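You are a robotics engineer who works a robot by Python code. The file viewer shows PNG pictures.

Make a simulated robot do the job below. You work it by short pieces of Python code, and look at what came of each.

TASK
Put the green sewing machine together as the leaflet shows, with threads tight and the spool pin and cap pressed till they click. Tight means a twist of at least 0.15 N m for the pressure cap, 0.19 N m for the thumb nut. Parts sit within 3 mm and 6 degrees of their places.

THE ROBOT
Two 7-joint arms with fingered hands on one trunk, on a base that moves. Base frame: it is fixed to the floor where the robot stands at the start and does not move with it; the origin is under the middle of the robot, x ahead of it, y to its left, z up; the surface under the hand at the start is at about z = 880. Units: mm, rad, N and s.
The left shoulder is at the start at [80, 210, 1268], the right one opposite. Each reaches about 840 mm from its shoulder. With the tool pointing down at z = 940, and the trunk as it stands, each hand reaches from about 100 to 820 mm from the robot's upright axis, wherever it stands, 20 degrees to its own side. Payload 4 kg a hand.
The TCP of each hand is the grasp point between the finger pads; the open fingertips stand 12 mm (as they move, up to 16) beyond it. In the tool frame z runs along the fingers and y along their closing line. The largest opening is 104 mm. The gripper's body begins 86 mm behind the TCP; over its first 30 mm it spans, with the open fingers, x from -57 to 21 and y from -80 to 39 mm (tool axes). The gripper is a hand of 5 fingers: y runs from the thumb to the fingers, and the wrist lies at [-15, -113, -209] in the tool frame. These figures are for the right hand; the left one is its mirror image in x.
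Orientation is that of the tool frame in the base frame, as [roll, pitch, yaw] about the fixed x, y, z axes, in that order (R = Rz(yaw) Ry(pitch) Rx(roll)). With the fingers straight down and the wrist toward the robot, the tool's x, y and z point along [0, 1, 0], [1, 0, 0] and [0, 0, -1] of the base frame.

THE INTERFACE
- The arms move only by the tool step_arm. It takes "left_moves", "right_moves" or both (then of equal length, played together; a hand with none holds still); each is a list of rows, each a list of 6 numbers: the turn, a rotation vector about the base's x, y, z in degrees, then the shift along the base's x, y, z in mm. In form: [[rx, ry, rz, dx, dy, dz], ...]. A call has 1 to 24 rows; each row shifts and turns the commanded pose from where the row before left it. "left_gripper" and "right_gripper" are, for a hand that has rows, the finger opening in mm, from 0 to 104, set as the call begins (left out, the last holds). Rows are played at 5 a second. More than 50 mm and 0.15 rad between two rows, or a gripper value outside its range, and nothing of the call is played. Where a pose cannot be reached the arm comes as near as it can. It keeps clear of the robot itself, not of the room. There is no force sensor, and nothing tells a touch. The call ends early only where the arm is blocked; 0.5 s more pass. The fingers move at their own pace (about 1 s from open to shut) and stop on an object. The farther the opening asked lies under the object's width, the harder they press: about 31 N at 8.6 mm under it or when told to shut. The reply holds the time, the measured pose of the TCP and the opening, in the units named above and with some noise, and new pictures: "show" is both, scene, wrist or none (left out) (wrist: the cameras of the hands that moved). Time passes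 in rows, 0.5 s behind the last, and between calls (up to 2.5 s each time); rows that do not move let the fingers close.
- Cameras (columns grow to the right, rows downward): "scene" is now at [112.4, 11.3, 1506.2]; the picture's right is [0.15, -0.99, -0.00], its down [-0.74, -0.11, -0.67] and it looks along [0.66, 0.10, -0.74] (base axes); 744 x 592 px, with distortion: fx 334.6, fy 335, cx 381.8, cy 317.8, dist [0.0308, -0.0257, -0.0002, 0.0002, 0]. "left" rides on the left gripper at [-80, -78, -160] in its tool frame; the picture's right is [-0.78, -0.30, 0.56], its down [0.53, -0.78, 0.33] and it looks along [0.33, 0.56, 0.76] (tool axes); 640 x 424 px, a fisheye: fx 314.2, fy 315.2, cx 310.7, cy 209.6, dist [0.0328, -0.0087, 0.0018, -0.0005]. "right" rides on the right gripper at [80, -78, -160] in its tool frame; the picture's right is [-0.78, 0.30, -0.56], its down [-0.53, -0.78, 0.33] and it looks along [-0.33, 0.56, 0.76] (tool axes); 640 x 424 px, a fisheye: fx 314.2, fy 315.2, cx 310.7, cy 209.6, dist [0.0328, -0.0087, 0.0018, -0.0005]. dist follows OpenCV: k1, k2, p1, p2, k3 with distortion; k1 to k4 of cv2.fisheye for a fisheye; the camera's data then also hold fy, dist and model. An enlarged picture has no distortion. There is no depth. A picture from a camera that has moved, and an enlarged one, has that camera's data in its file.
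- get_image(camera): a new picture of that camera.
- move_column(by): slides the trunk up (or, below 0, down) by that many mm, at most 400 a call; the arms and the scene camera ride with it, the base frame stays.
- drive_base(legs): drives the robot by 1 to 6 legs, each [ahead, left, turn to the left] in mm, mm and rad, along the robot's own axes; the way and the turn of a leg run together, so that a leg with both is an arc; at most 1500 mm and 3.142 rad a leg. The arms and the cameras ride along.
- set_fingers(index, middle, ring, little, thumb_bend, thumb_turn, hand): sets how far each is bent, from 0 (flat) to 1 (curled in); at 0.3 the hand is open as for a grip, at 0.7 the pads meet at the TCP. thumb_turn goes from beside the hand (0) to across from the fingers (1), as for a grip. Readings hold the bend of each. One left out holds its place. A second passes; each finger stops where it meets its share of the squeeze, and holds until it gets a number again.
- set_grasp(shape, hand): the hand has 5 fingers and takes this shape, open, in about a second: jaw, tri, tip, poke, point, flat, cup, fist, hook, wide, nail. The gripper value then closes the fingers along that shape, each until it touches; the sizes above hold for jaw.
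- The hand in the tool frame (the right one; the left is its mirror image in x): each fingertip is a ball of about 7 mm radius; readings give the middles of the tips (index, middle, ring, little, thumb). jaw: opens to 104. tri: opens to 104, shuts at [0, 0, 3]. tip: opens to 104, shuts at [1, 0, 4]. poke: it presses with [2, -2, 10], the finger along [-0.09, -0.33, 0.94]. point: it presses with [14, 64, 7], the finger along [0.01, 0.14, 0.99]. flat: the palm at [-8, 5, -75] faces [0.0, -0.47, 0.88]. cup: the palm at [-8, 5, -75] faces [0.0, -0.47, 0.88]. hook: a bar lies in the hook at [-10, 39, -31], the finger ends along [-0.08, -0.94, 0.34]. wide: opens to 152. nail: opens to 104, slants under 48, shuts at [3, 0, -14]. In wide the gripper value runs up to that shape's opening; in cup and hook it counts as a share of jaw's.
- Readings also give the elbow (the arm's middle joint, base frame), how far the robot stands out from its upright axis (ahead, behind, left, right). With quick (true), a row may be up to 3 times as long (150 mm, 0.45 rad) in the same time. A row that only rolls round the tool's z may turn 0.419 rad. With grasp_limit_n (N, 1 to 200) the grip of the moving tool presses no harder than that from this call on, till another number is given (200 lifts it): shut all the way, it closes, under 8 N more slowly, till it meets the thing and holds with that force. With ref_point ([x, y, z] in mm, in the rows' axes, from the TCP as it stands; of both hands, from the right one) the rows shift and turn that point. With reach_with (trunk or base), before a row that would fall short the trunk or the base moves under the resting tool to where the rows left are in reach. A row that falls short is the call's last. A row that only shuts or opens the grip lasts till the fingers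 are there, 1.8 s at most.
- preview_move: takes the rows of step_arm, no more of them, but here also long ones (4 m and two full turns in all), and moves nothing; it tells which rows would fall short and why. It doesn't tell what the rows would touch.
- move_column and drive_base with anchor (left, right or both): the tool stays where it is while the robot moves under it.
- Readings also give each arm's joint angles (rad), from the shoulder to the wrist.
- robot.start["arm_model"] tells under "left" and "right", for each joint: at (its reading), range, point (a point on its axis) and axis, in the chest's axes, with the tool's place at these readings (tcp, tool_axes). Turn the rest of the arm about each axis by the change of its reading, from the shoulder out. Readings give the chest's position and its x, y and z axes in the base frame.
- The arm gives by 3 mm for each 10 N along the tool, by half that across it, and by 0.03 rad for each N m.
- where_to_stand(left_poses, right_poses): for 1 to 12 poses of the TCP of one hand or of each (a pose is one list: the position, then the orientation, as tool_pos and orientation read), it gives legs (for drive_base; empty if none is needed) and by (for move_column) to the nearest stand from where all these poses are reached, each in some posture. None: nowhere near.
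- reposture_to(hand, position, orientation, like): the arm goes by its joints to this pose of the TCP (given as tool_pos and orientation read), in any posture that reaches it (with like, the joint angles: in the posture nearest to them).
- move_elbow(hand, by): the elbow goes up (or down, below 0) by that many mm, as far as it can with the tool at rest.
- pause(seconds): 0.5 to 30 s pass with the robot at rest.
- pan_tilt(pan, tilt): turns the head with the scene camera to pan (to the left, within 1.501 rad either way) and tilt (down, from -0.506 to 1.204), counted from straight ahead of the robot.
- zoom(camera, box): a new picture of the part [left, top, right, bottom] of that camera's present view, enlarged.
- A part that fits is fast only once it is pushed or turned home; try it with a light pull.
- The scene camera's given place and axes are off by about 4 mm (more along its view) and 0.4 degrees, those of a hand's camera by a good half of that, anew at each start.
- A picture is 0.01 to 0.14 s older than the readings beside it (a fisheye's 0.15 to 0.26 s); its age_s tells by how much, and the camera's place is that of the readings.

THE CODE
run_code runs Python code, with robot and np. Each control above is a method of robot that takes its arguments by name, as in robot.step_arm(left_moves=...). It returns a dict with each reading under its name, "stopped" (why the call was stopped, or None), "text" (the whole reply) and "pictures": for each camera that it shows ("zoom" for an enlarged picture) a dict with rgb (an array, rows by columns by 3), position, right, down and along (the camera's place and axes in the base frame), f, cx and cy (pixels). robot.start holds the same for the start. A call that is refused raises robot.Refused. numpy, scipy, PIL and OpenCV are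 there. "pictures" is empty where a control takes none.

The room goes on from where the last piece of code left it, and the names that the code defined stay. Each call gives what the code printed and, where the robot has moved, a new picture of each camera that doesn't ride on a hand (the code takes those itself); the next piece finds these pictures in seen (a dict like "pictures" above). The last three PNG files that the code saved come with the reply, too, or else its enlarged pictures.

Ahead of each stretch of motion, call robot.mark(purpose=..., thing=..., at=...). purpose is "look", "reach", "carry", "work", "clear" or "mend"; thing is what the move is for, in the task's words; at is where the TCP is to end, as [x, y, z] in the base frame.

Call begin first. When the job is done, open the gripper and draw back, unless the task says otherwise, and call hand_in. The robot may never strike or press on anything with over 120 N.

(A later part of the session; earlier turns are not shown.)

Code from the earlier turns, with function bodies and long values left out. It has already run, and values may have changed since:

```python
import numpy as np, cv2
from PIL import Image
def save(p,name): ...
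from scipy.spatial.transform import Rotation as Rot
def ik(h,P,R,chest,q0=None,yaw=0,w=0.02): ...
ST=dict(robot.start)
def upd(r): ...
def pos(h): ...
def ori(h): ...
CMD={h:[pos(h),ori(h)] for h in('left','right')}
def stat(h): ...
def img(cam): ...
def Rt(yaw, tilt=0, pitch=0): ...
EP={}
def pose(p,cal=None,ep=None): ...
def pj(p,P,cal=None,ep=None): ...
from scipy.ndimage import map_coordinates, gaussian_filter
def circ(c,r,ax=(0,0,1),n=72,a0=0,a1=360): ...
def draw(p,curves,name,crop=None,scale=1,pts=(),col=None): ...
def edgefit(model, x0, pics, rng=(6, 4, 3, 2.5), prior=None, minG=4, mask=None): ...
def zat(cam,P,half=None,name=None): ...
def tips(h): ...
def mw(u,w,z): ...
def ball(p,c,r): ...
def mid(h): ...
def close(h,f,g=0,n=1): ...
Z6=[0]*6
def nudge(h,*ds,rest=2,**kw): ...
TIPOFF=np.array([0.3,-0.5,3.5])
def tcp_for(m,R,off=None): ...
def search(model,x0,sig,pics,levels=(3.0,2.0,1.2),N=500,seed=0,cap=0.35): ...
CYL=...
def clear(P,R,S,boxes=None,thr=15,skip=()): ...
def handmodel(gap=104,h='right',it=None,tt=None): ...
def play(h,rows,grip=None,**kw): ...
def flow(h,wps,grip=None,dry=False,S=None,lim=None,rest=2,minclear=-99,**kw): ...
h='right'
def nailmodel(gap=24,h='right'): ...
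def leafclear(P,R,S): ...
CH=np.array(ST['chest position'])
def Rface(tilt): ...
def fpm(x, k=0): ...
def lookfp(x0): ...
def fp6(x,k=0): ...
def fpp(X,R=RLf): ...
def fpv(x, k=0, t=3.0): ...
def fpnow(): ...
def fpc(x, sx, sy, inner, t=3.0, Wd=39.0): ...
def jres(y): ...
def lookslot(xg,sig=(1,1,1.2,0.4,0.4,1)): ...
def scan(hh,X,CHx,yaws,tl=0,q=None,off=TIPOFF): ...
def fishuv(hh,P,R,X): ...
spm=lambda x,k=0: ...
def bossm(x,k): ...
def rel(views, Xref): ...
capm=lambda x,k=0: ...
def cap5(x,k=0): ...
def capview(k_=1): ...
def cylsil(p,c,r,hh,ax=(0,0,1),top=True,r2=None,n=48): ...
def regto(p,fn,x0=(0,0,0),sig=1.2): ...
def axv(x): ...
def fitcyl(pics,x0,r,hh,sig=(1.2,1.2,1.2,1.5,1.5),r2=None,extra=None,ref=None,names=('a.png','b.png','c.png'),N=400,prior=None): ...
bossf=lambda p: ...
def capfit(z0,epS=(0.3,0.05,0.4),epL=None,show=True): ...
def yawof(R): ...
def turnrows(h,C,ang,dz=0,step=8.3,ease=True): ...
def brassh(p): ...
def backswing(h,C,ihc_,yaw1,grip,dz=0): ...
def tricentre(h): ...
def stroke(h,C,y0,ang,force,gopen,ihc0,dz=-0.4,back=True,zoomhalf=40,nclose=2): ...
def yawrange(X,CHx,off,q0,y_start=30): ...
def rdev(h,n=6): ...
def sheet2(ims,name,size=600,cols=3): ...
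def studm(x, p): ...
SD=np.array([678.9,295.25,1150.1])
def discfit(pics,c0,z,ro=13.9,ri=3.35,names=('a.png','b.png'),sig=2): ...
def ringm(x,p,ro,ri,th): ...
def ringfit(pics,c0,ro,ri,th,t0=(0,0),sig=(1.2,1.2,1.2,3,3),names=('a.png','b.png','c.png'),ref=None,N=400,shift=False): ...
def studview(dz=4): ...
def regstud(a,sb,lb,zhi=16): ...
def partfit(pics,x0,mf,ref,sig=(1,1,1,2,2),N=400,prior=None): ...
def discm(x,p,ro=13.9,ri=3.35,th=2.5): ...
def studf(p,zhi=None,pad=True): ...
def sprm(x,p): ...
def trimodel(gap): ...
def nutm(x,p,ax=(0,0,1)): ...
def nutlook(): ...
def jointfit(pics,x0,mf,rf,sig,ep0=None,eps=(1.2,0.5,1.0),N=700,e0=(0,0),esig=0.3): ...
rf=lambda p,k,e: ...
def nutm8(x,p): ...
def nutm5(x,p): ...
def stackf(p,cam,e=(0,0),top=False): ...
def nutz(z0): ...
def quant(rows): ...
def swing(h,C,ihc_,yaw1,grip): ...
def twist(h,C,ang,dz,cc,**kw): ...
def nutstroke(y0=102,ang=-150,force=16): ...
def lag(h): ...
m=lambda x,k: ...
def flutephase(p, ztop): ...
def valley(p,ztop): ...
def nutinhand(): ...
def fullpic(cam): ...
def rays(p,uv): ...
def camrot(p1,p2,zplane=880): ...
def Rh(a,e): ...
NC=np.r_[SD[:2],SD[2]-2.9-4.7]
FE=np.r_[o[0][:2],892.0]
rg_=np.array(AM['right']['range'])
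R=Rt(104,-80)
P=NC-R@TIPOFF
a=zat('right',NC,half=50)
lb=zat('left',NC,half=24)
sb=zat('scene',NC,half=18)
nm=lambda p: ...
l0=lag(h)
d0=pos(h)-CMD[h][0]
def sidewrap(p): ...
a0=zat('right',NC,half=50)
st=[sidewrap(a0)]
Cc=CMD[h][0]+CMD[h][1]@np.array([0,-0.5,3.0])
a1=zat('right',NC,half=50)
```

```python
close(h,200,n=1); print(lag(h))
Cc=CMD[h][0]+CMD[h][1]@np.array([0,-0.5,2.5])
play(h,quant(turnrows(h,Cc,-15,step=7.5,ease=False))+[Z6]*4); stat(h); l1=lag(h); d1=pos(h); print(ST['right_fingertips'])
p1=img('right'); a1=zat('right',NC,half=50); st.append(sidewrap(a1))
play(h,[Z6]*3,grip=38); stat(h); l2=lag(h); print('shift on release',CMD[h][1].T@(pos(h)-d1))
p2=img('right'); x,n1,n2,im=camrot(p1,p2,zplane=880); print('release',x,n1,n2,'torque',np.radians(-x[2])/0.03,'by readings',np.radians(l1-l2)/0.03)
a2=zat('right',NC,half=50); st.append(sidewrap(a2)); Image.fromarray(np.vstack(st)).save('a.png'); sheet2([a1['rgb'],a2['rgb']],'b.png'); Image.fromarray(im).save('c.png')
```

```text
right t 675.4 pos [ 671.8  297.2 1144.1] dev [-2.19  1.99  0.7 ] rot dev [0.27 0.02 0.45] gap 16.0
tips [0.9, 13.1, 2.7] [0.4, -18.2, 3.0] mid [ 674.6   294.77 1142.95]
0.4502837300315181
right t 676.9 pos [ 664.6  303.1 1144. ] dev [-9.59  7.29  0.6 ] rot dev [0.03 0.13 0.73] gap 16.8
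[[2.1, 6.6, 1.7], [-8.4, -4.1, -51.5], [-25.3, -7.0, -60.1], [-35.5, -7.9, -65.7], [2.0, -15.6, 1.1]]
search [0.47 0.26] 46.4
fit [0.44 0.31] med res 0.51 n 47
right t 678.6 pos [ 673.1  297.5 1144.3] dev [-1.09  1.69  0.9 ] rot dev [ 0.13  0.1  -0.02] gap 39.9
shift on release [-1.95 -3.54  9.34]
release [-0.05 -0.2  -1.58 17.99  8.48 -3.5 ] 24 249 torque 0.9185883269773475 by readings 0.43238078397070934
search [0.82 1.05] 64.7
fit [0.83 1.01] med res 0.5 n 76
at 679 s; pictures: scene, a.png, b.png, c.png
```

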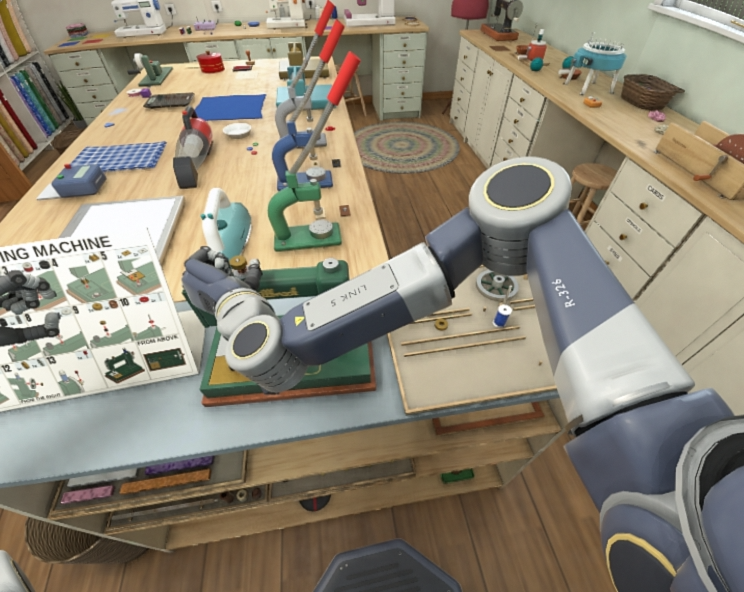

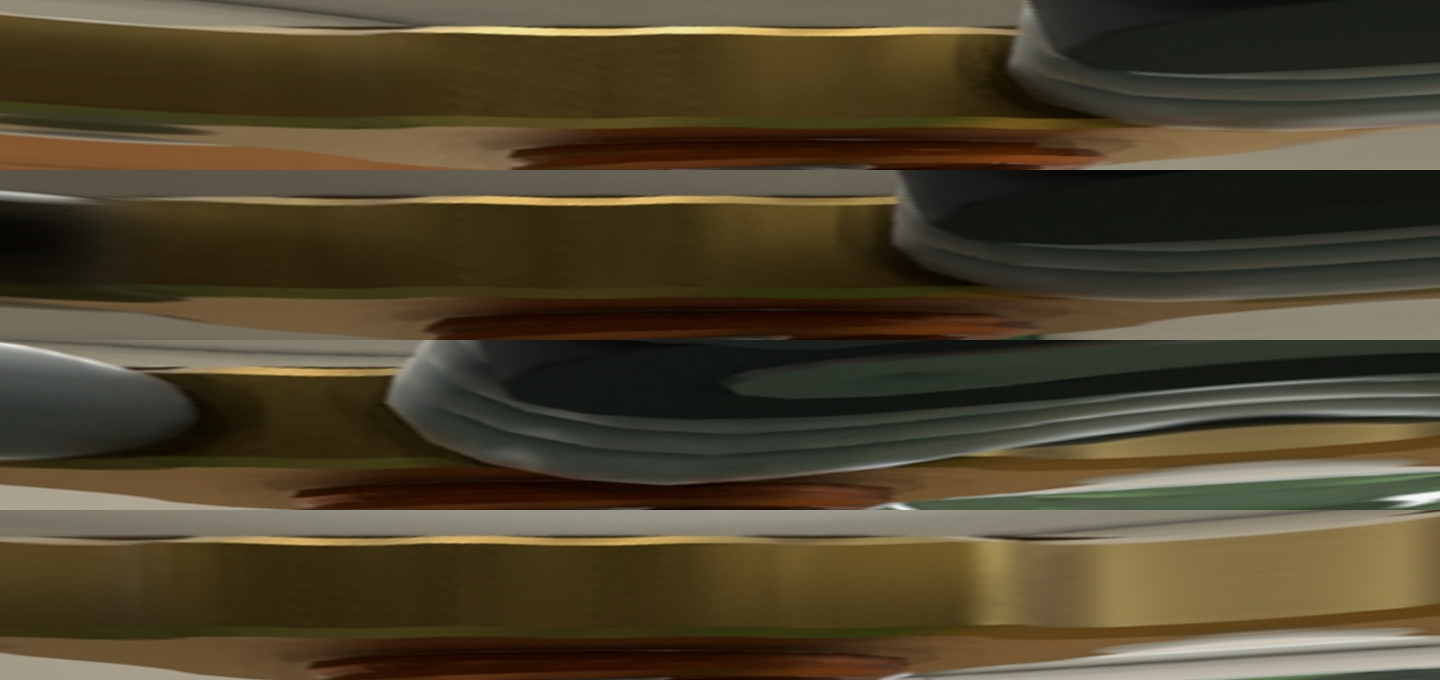

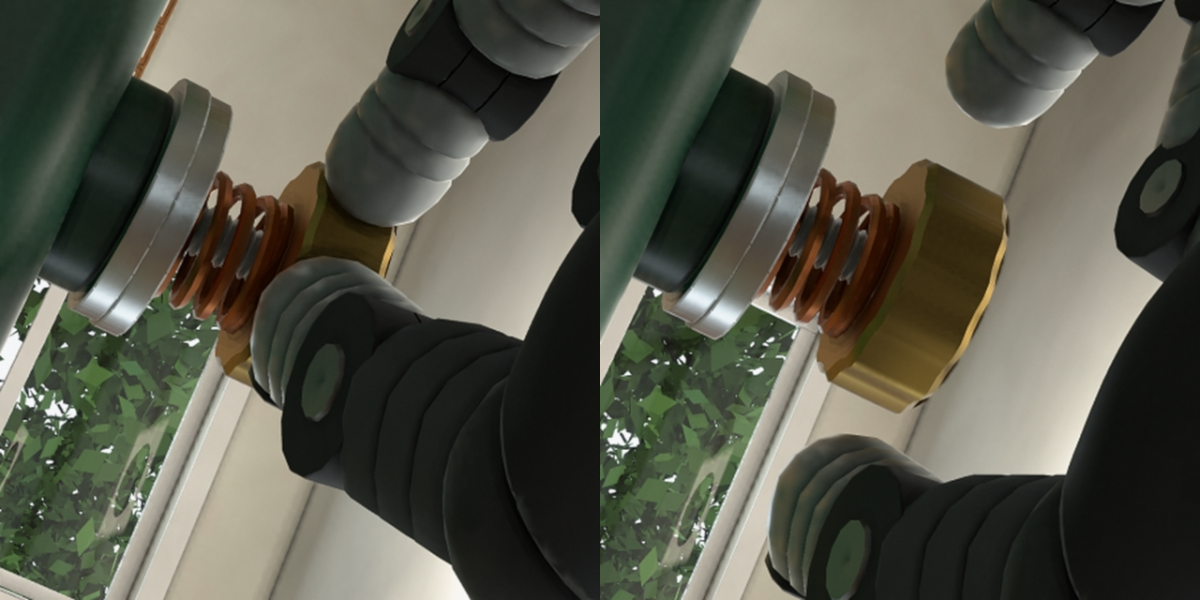

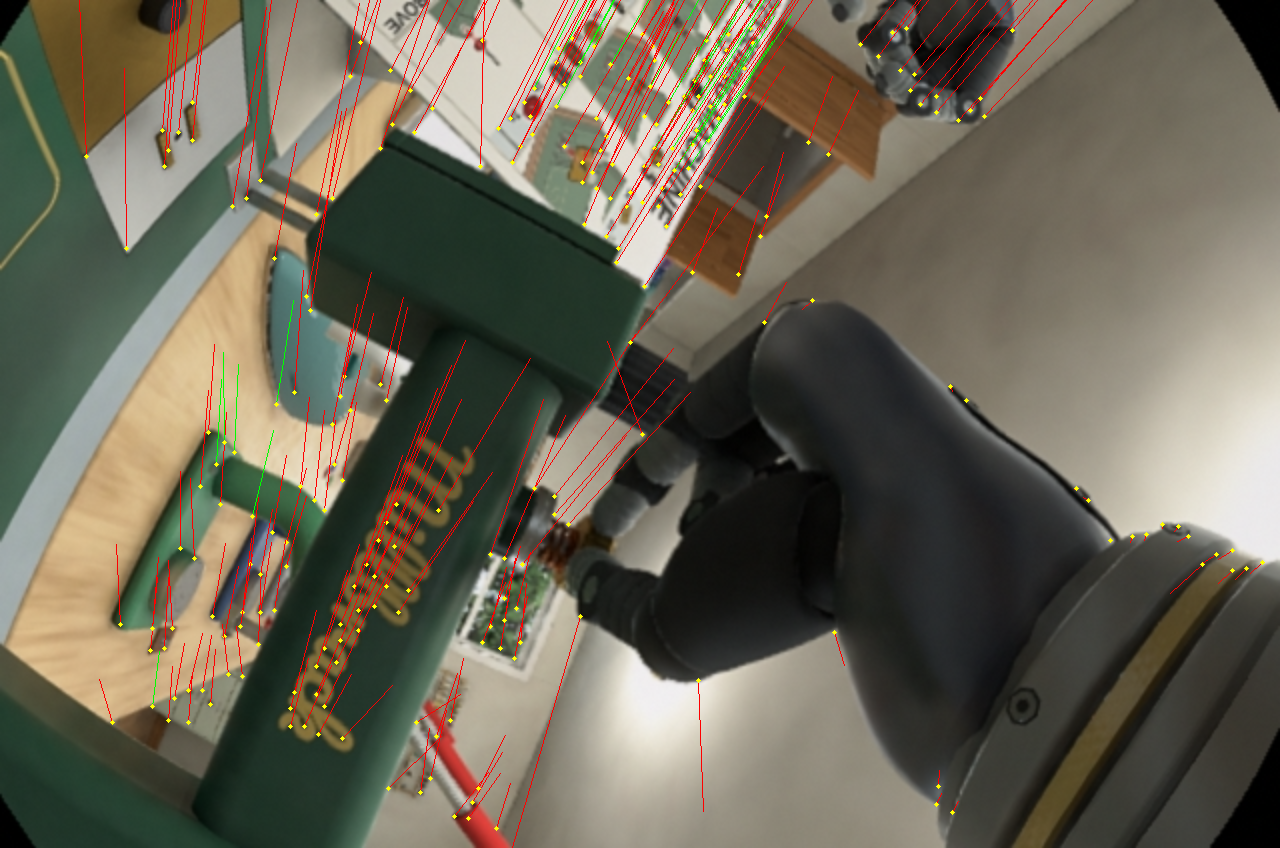

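```python
CYL['nut']=(SD[0],SD[1],12.5,1150.2)
R0=CMD[h][1]; P0=CMD[h][0]
robot.mark(purpose='clear',thing='thumb nut',at=[630,280,1170])
flow(h,[(P0-R0[:,2]*32+[0,0,4],R0),(P0+[-48,-25,28],Rt(72,-66))],S=handmodel(38),rest=0,v=25,v1=16)
upd(robot.set_grasp(shape='nail',hand='right'))
R=Rt(40,0); P=tcp_for(np.r_[FE[:2],889.6+7],R,np.array([1.5,-0.7,-14.6]))
robot.mark(purpose='reach',thing='spool felt',at=[float(v) for v in P])
flow(h,[([650,170,1195],Rt(60,-45)),([740,30,1130],Rt(46,-15)),(P+[0,0,70],R),(P+[0,0,12],R)],grip=41,S=nailmodel(41),v1=4,rest=3)
a=zat('right',FE,half=55); sb=zat('scene',FE+[0,0,5],half=22); o=discfit([a,sb],FE,892.0,ro=16,ri=3.4); print(o,mid(h),ST['right_fingertips'])
SK=np.array([663.1,149.5,1131.2]); sv=[zat('scene',SK,half=14),zat('left',SK,half=14)]; sheet2([draw(p_,cylsil(p_,SK,12,12),None) for p_ in sv],'c.png',size=700)
```

```text
rows 5 near {} | every row is in reach
right t 679.9 pos [ 625.4  270.8 1172. ] dev [-0.79 -0.01  0.6 ] rot dev [ 0.43  0.21 -0.06] gap 39.9
elbow [483.4, -67.9, 1323.2] [0.012, 1.759, -1.693, 1.798, 0.461, -1.342, 0.36]
rows 17 near {} | every row is in reach
right t 685.6 pos [801.2 -16.9 894.9] dev [-1.38 -0.8   0.9 ] rot dev [-0.16  0.28 -0.45] gap 41.8
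elbow [434.1, -174.8, 1143.4] [0.428, 1.169, -1.283, 0.642, 1.492, -0.871, -0.672]
search [801.37 -14.75   1.  ] 98.2
fit [801.41 -14.72   1.  ] med res 0.31 n 101
search [800.78 -15.47   1.  ] 99.5
fit [801.03 -15.4    1.  ] med res 0.19 n 102
[array([801.41, -14.72,   1.  ]), array([801.03, -15.4 ,   1.  ])] [800.63 -16.55 909.35] [[1.7, 27.3, -13.7], [-9.2, -3.9, -46.2], [-25.4, -7.0, -56.0], [-36.4, -8.4, -62.3], [-0.4, -27.9, -15.2]]
at 686 s; pictures: scene, a.png, b.png, c.png
```

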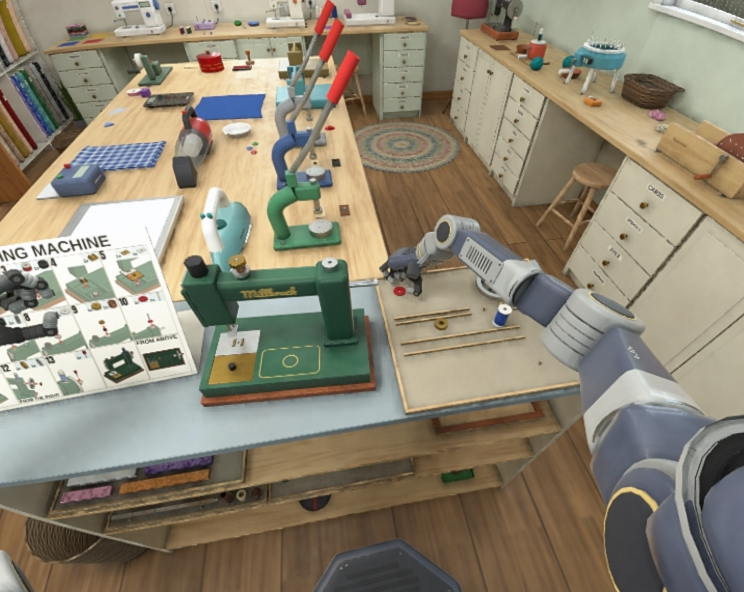

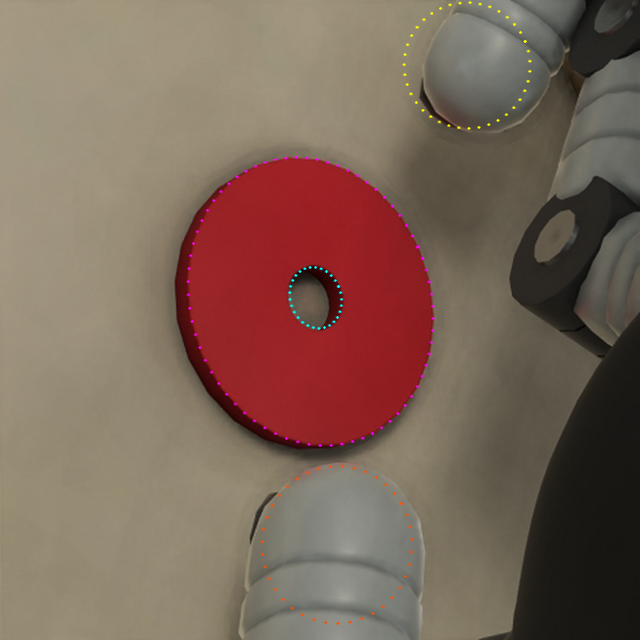

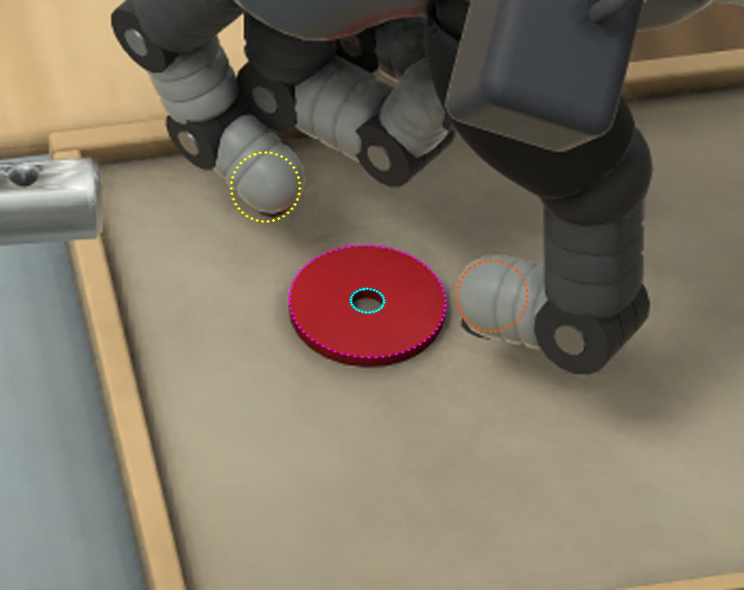

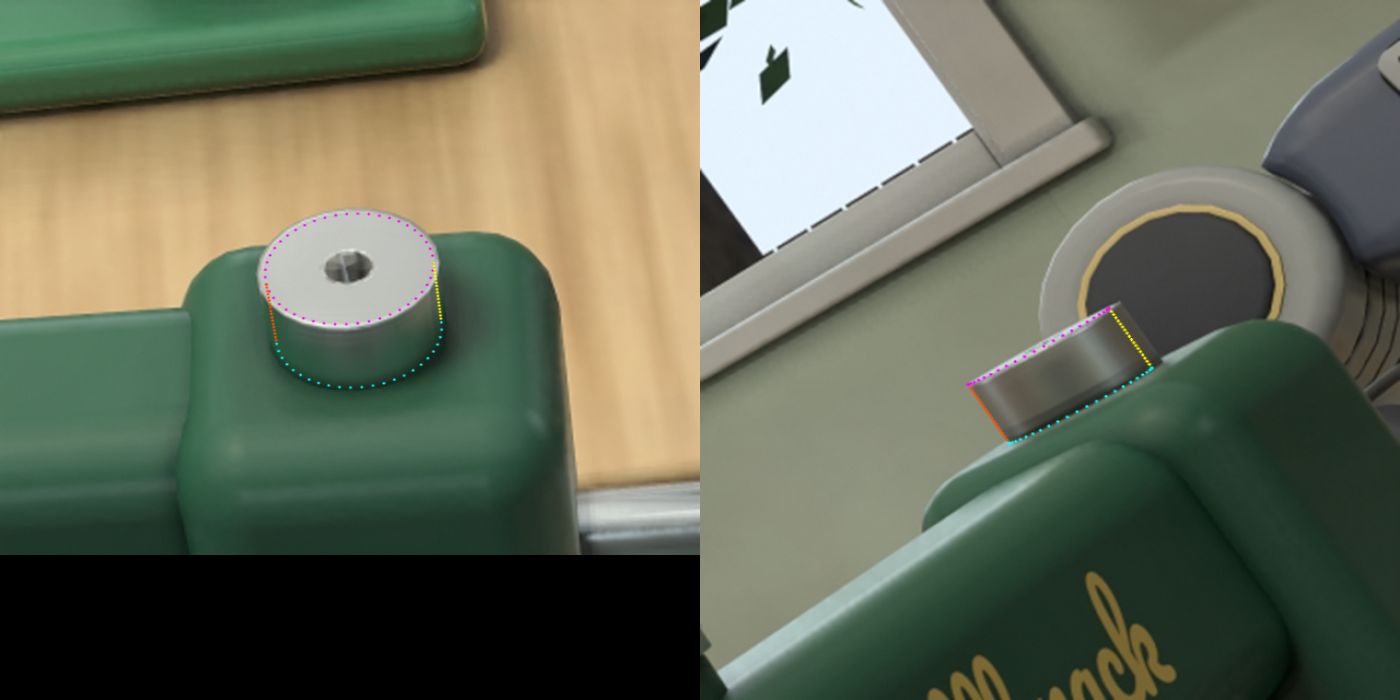

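```python
nudge(h,[0.8,0.2,-7],[0,0,-4],[0,0,-2.3],rest=3)
a=zat('right',FE,half=55); sb=zat('scene',FE+[0,0,5],half=22); o=discfit([a,sb],FE,892.0,ro=16,ri=3.4); print(o,mid(h),ST['right_fingertips'])
```

```text
right t 686.9 pos [802.4 -14.1 882.4] dev [-0.98  1.8   1.7 ] rot dev [-0.09  0.19 -0.45] gap 41.8
search [801.6  -15.86   1.  ] 97.8
fit [801.63 -15.82   1.  ] med res 0.42 n 102
search [800.7  -15.41   0.99] 97.9
fit [801.03 -15.38   1.  ] med res 0.24 n 101
[array([801.63, -15.82,   1.  ]), array([801.03, -15.38,   1.  ])] [801.8  -13.77 896.85] [[1.7, 27.3, -13.7], [-9.2, -3.9, -46.2], [-25.4, -7.0, -56.0], [-36.4, -8.4, -62.3], [-0.4, -27.9, -15.2]]
at 687 s; pictures: scene, a.png, b.png
```

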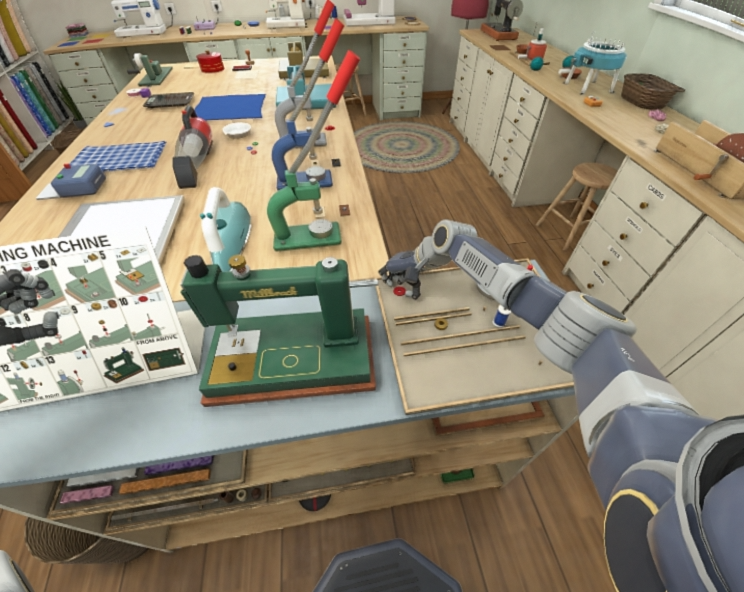

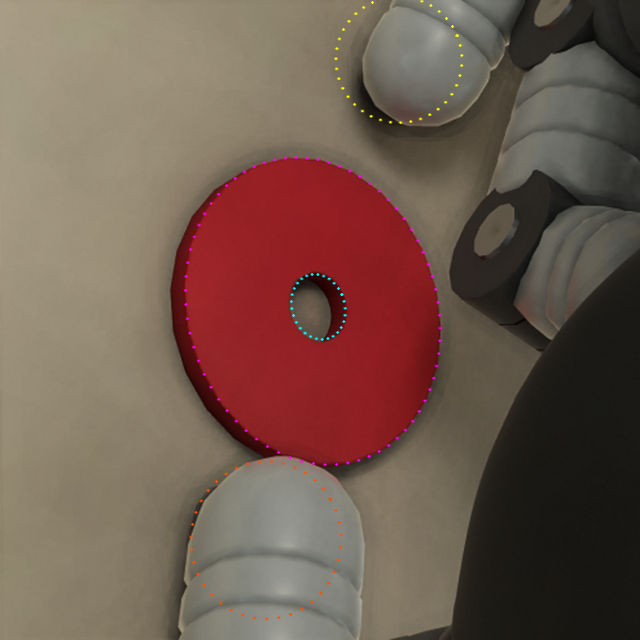

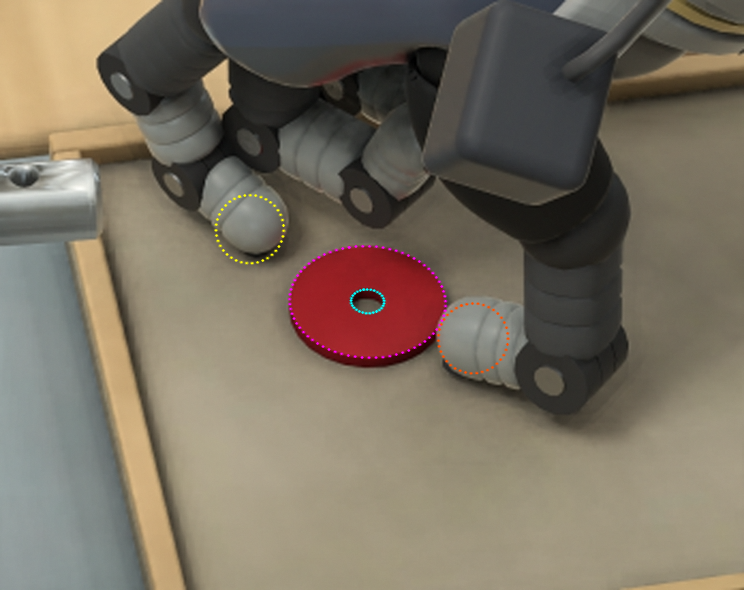

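```python
play(h,[[0,0,0,0.3,-1.8,0],[0,0,0,0,0,-0.9]])
close(h,6,n=2)
robot.mark(purpose='carry',thing='spool felt',at=[664,149,1125])
nudge(h,[0,0,5],[0,0,8],[0,0,8],rest=3)
a=zat('right',mid(h)-[0,0,5],half=55); sb=zat('scene',mid(h)-[0,0,5],half=24); print(ST['right_fingertips'],mid(h))
xd=ringfit([a,sb],mid(h)+[1,-1,-4.5],16,3.4,2.5,shift=True)
ihd=ori(h).T@(xd[:3]-pos(h)); axd=ori(h).T@axv(xd[3:5]); print(ihd,axd)
```

```text
right t 689.9 pos [802.9 -17.1 883.2] dev [-0.78  0.6   3.4 ] rot dev [-0.18  0.12 -0.45] gap 25.4
tips [2.7, 18.4, -14.4] [2.0, -21.6, -14.9] mid [800.2  -16.26 897.85]
right t 691.7 pos [802.8 -16.  901.8] dev [-0.88  1.7   1.  ] rot dev [-0.16  0.28 -0.45] gap 24.2
[[2.9, 19.3, -12.5], [-8.0, -3.2, -57.4], [-25.4, -4.6, -64.9], [-36.4, -5.7, -70.3], [2.0, -21.6, -14.9]] [800.42 -14.8  915.51]
search [799.38 -14.67 912.84   3.15   0.17  -0.65   0.85] 198.4
fit [800.33 -14.73 911.48   2.22   0.9   -0.4    0.46] med res 0.39 n 220
[ 2.56 -1.15 -9.67] [-0.01  0.03 -1.  ]
at 692 s; pictures: scene, a.png, b.png
```

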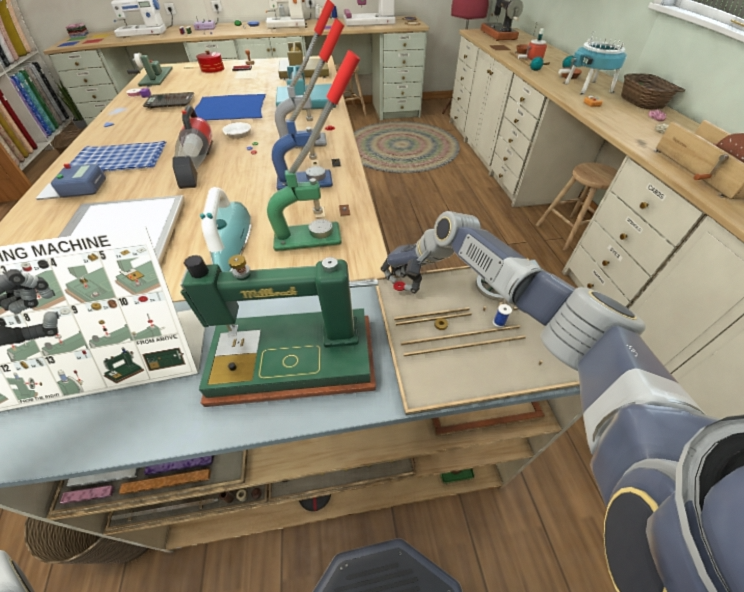

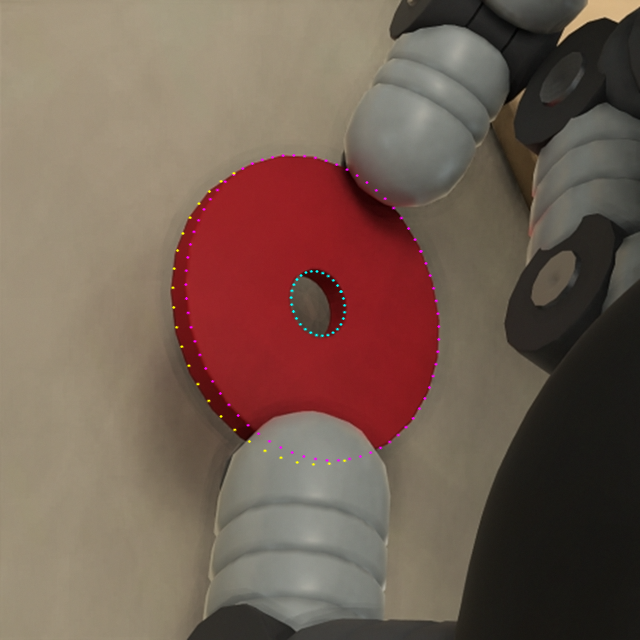

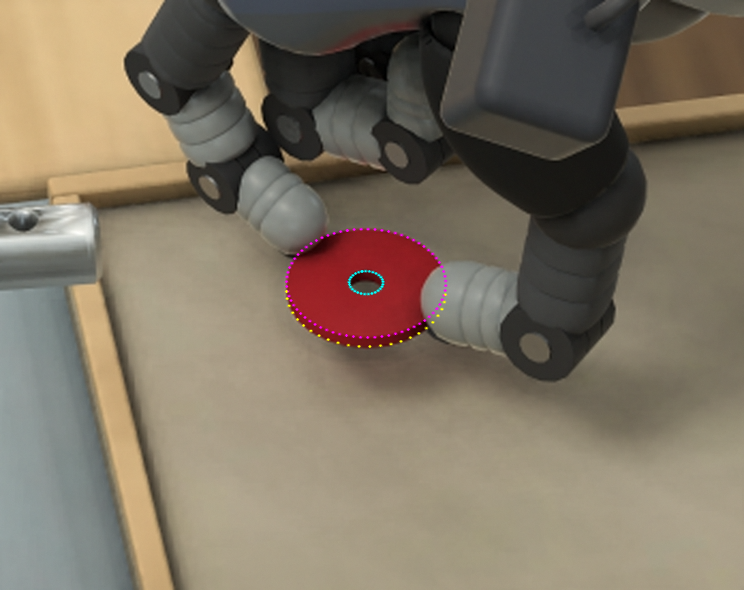

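```python
EP[sv[0]['ep']]=np.zeros(6)
m=lambda x,k:cylsil(sv[0],x[:3],x[3],12)[:1]+[circ(x[:3],x[4],n=30),cylsil(sv[0],x[:3],x[3],x[5])[1]]
x=search(m,[*SK,12.9,3.3,12],[0.5,0.5,0.01,0.2,0.2,0.5],sv[:1],N=300); x=edgefit(m,x,sv[:1],rng=(2,1.5),prior=[5,5,0.01,5,5,5]); SK=x[:3].copy(); SKr,SKh=x[3],x[4]
R=Rt(72,0); dR=Rot.from_rotvec(np.cross(R@axd,[0,0,1.])).as_matrix(); R=dR@R
P=SK+[0.7,-1.2,2.5+3]-R@ihd
flow(h,[([790,-5,1060],Rt(45,0)),([715,80,1165],Rt(62,0)),(P+[8,-12,22],R),(P,R)],S=nailmodel(26),v=42,v1=4,rest=3)
def sockf(p,full=False):
    s=cylsil(p,SK,SKr,12); o=[s[1]]+[np.linspace(q[0]+(q[-1]-q[0])*(0 if full or pose(p)[0][2]<SK[2]+60 else 0.5),q[-1],14) for q in s[2:]]
    if full or pose(p)[0][2]<SK[2]+60: o.append(s[0])
    if full and pose(p)[0][2]>SK[2]+60: o.append(circ(SK,SKh,n=30))
    return o
def sockview(dz=0): return zat('right',SK+[0,0,dz],half=55),zat('scene',SK+[0,0,dz],half=16),zat('left',SK+[0,0,dz],half=14)
a,sb,lb=sockview(); save(a,'a.png'); save(sb,'b.png'); save(lb,'c.png')
```

```text
search [ 663.15  149.47 1131.21   12.96    3.51   12.13] 91.0
fit [ 663.23  149.6  1131.21   12.93    3.4    11.98] med res 0.21 n 101
rows 13 near {'sock': (5.9, [2, 19, -14], 12)} | every row is in reach
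right t 694.9 pos [ 666.9  148.4 1127.7] dev [-0.03 -0.58  0.59] rot dev [ 0.34  0.04 -0.35] gap 24.1
elbow [454.6, -189.3, 1235.3] [0.435, 1.485, -1.192, 1.283, 1.656, -1.279, -0.45]
at 695 s; pictures: scene, a.png, b.png, c.png
```

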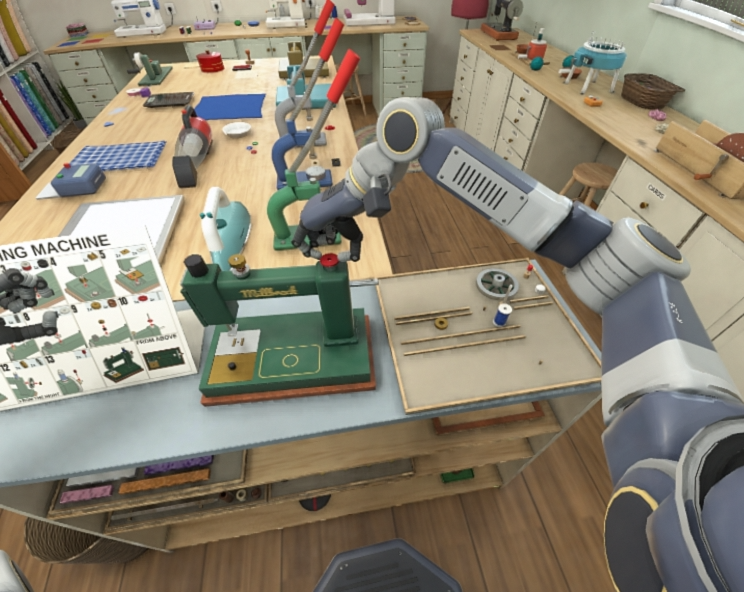

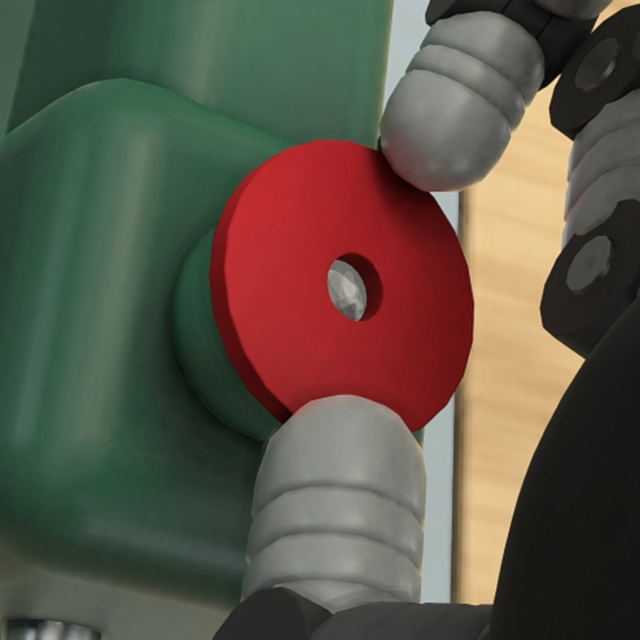

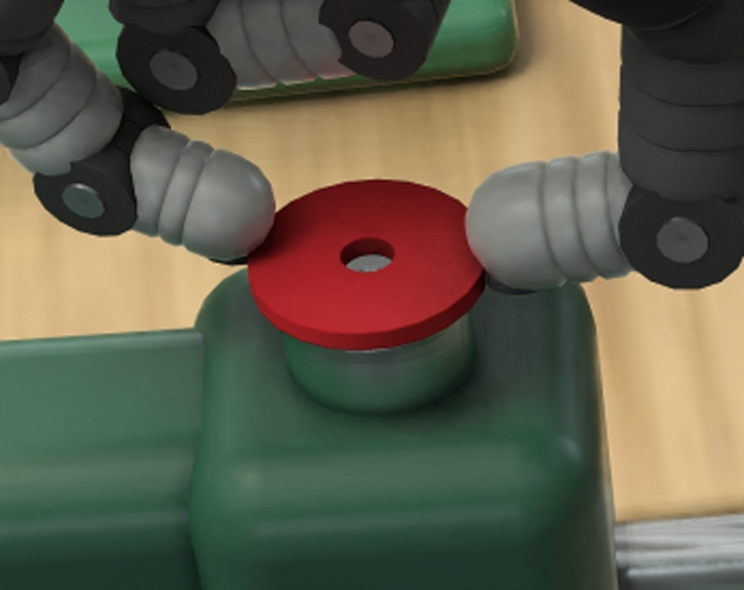

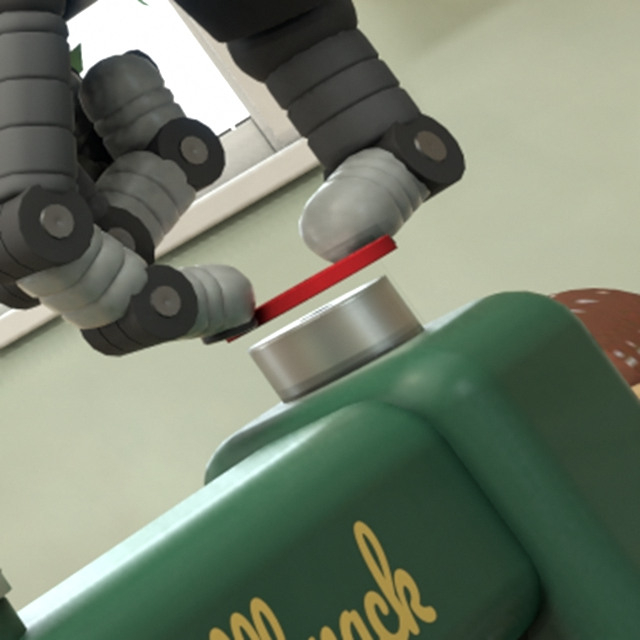

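```python
def feltm(x,p): return discm(x,p,16,3.4,2.5)
def feltfit(pics,z0):
    xf,_=jointfit(pics,np.r_[SK+[0,0,z0],0,0],feltm,lambda p,k,e:sockf(p),(1,1,1,1.5,1.5),ep0=[(0,0,0),(2.2,0.9,0)],eps=(0.5,1.2),esig=0.01)
    print('felt top',xf[:3]-SK,'tilt',xf[3:]); return xf
xf=feltfit([sb,lb],5.8)
```

```text
search [ 0.   -1.72] 25.1
search [ 1.5 -0.1] 68.5
fit [-0.04 -2.05  1.33 -0.01  0.    0.  ] med res 0.15 n 99
search [ 665.24  149.52 1137.48   -0.23    0.1 ] 143.1
fit [ 665.02  149.58 1137.59    0.54    0.06] med res 0.44 n 137
felt top [ 1.79 -0.02  6.38] tilt [0.54 0.06]
at 695 s; pictures: a.png
```

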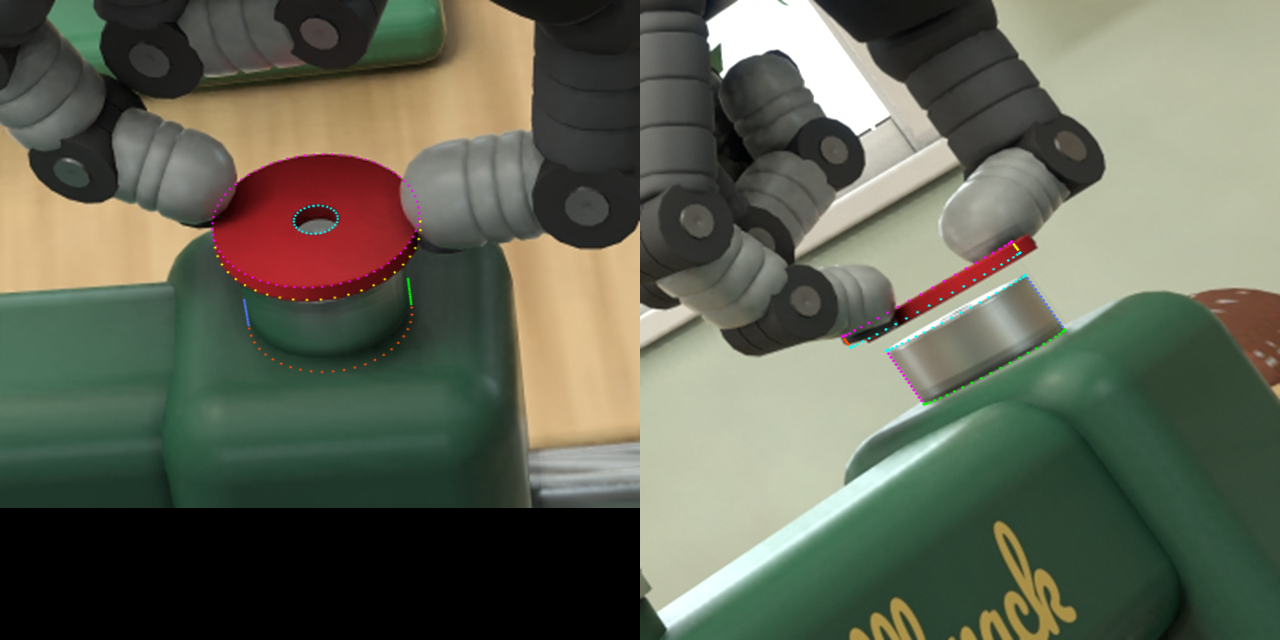

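```python
def regpatch(p,pref,Pts,rng=3.0):
    # shift camera p so that the 3D points show the same colours as in pref
    from scipy.optimize import minimize
    def samp(q,X):
        uv=pj(q,X); im=gaussian_filter(q['rgb'].astype(np.float32),(1.2,1.2,0)) if 'g' not in q else q['g']; q['g']=im
        H,W=im.shape[:2]; ok=(uv[:,0]>2)&(uv[:,0]<W-3)&(uv[:,1]>2)&(uv[:,1]<H-3)
        return np.stack([map_coordinates(im[...,c],[uv[:,1],uv[:,0]],order=1,mode='nearest') for c in range(3)],-1),ok
    EP[p['ep']]=np.zeros(6); A,okA=samp(pref,Pts); v=Pts.mean(0)-pose(p)[0]; v/=np.linalg.norm(v); e1=np.cross(v,[0,0,1.]); e1/=np.linalg.norm(e1); e2=np.cross(v,e1)
    def cost(x):
        B,ok=samp(p,Pts-(x[0]*e1+x[1]*e2)); ok=ok&okA; a_=A[ok]; b_=B[ok]; g=np.median(a_,0)/np.median(b_,0); return np.mean(np.log1p(((a_-b_*g)**2).sum(1)/60))
    G=[(cost((u,w)),u,w) for u in np.arange(-rng,rng+.1,0.75) for w in np.arange(-rng,rng+.1,0.75)]; r=minimize(cost,min(G)[1:],method='Nelder-Mead',options={'xatol':0.02,'fatol':1e-4,'initial_simplex':np.array(min(G)[1:])+[[0,0],[.3,0],[0,.3]]})
    EP[p['ep']]=np.r_[r.x[0]*e1+r.x[1]*e2,0,0,0]; print('regpatch',r.x,round(r.fun,3))
uu,ww=np.meshgrid(np.arange(-30,-12,1.0),np.arange(-245,-172,1.0)); COLP=np.array([mw(u_,w_,1118.0) for u_,w_ in zip(uu.ravel(),ww.ravel())])
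SKREF=sv[0]
nudge(h,[0.8,0,-1.5],[0,0,-1.4],rest=3)
a,sb,lb=sockview()
def feltfit(sb,lb,z0):
    regpatch(sb,SKREF,COLP); EP[lb['ep']]=np.zeros(6); regto(lb,lambda p:[c+[0.9,0.35,0] for c in sockf(p)[:3]],sig=2); EP[lb['ep']]=EP[lb['ep']]-np.r_[0.9,0.35,0,0,0,0]*0
    regto(lb,lambda p:sockf(p)[:3],sig=2.5)
    xf=partfit([sb,lb],np.r_[SK+[0,0,z0],0,0],feltm,sockf,sig=(0.8,0.8,0.8,1.5,1.5)); print('felt top',xf[:3]-SK,'tilt',xf[3:]); return xf
xf=feltfit(sb,lb,3); save(a,'b.png')
```

```text
right t 696.0 pos [ 666.7  149.3 1124.3] dev [-1.03  0.32  0.09] rot dev [ 0.34  0.04 -0.35] gap 23.8
regpatch [ 0.31 -0.84] 0.775
search [-1.92 -1.06] 45.7
fit [-1.98 -0.96] med res 0.18 n 52
search [-0.96 -1.06] 45.7
fit [-1.01 -0.96] med res 0.19 n 52
search [ 663.16  150.59 1134.87    0.28   -0.41] 148.1
fit [ 663.3   150.65 1134.86    0.02   -0.45] med res 0.45 n 160
felt top [0.06 1.05 3.65] tilt [ 0.02 -0.45]
at 696 s; pictures: scene, a.png, b.png
```

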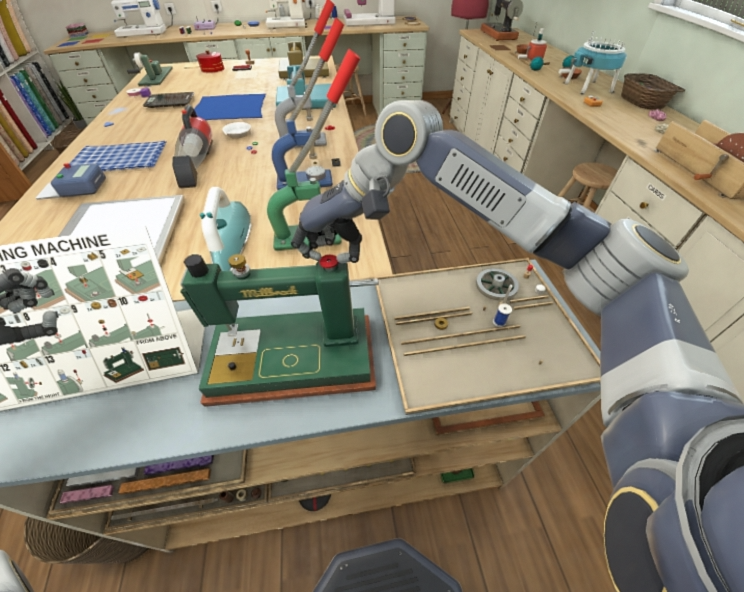

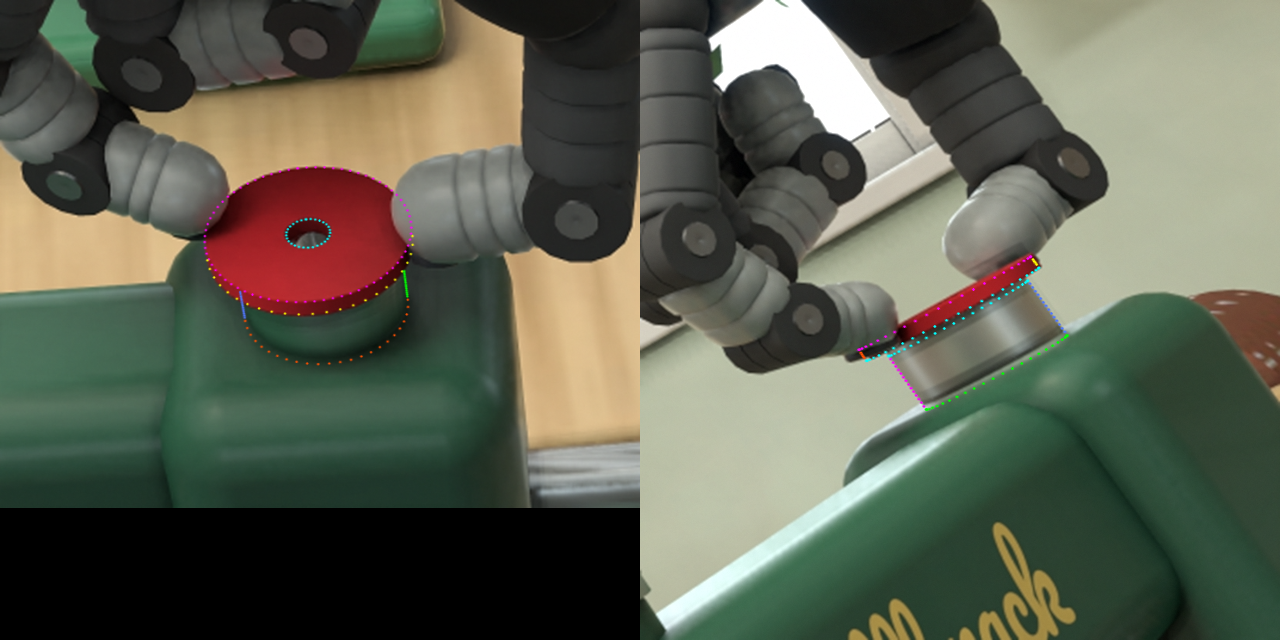

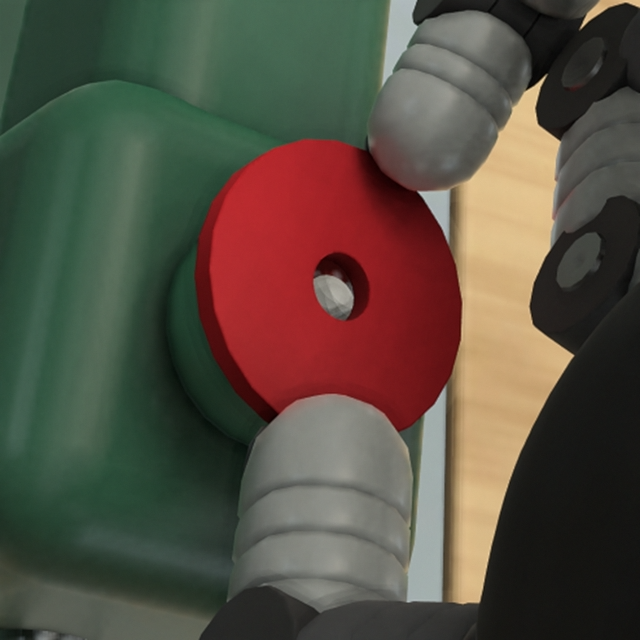

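```python
nudge(h,[0,-1.1,0],[0,0,-0.5],rest=3)
a,sb,lb=sockview()
def feltfit(sb,lb,z0):
    regpatch(sb,SKREF,COLP); regto(lb,lambda p:sockf(p)[:3],sig=2.5)
    xf=partfit([sb,lb],np.r_[SK+[0,0,z0],0,0],feltm,sockf,sig=(0.8,0.8,0.8,1.5,1.5)); print('felt top',xf[:3]-SK,'tilt',xf[3:]); return xf
xf=feltfit(sb,lb,2.8); sheet2([a['rgb'][200:400,230:430],sb['rgb'][190:350,280:440]],'b.png')
```

```text
right t 697.1 pos [ 666.6  148.8 1124.2] dev [-1.13  0.92  0.49] rot dev [ 0.3   0.12 -0.53] gap 23.8
regpatch [ 0.27 -0.78] 0.783
search [-0.9  -1.12] 45.9
fit [-0.98 -1.05] med res 0.25 n 52
search [ 662.89  150.27 1134.99    0.46   -1.05] 146.8
fit [ 662.89  150.22 1135.     -0.04   -0.48] med res 0.46 n 157
felt top [-0.34  0.62  3.8 ] tilt [-0.04 -0.48]
at 697 s; pictures: scene, a.png, b.png
```

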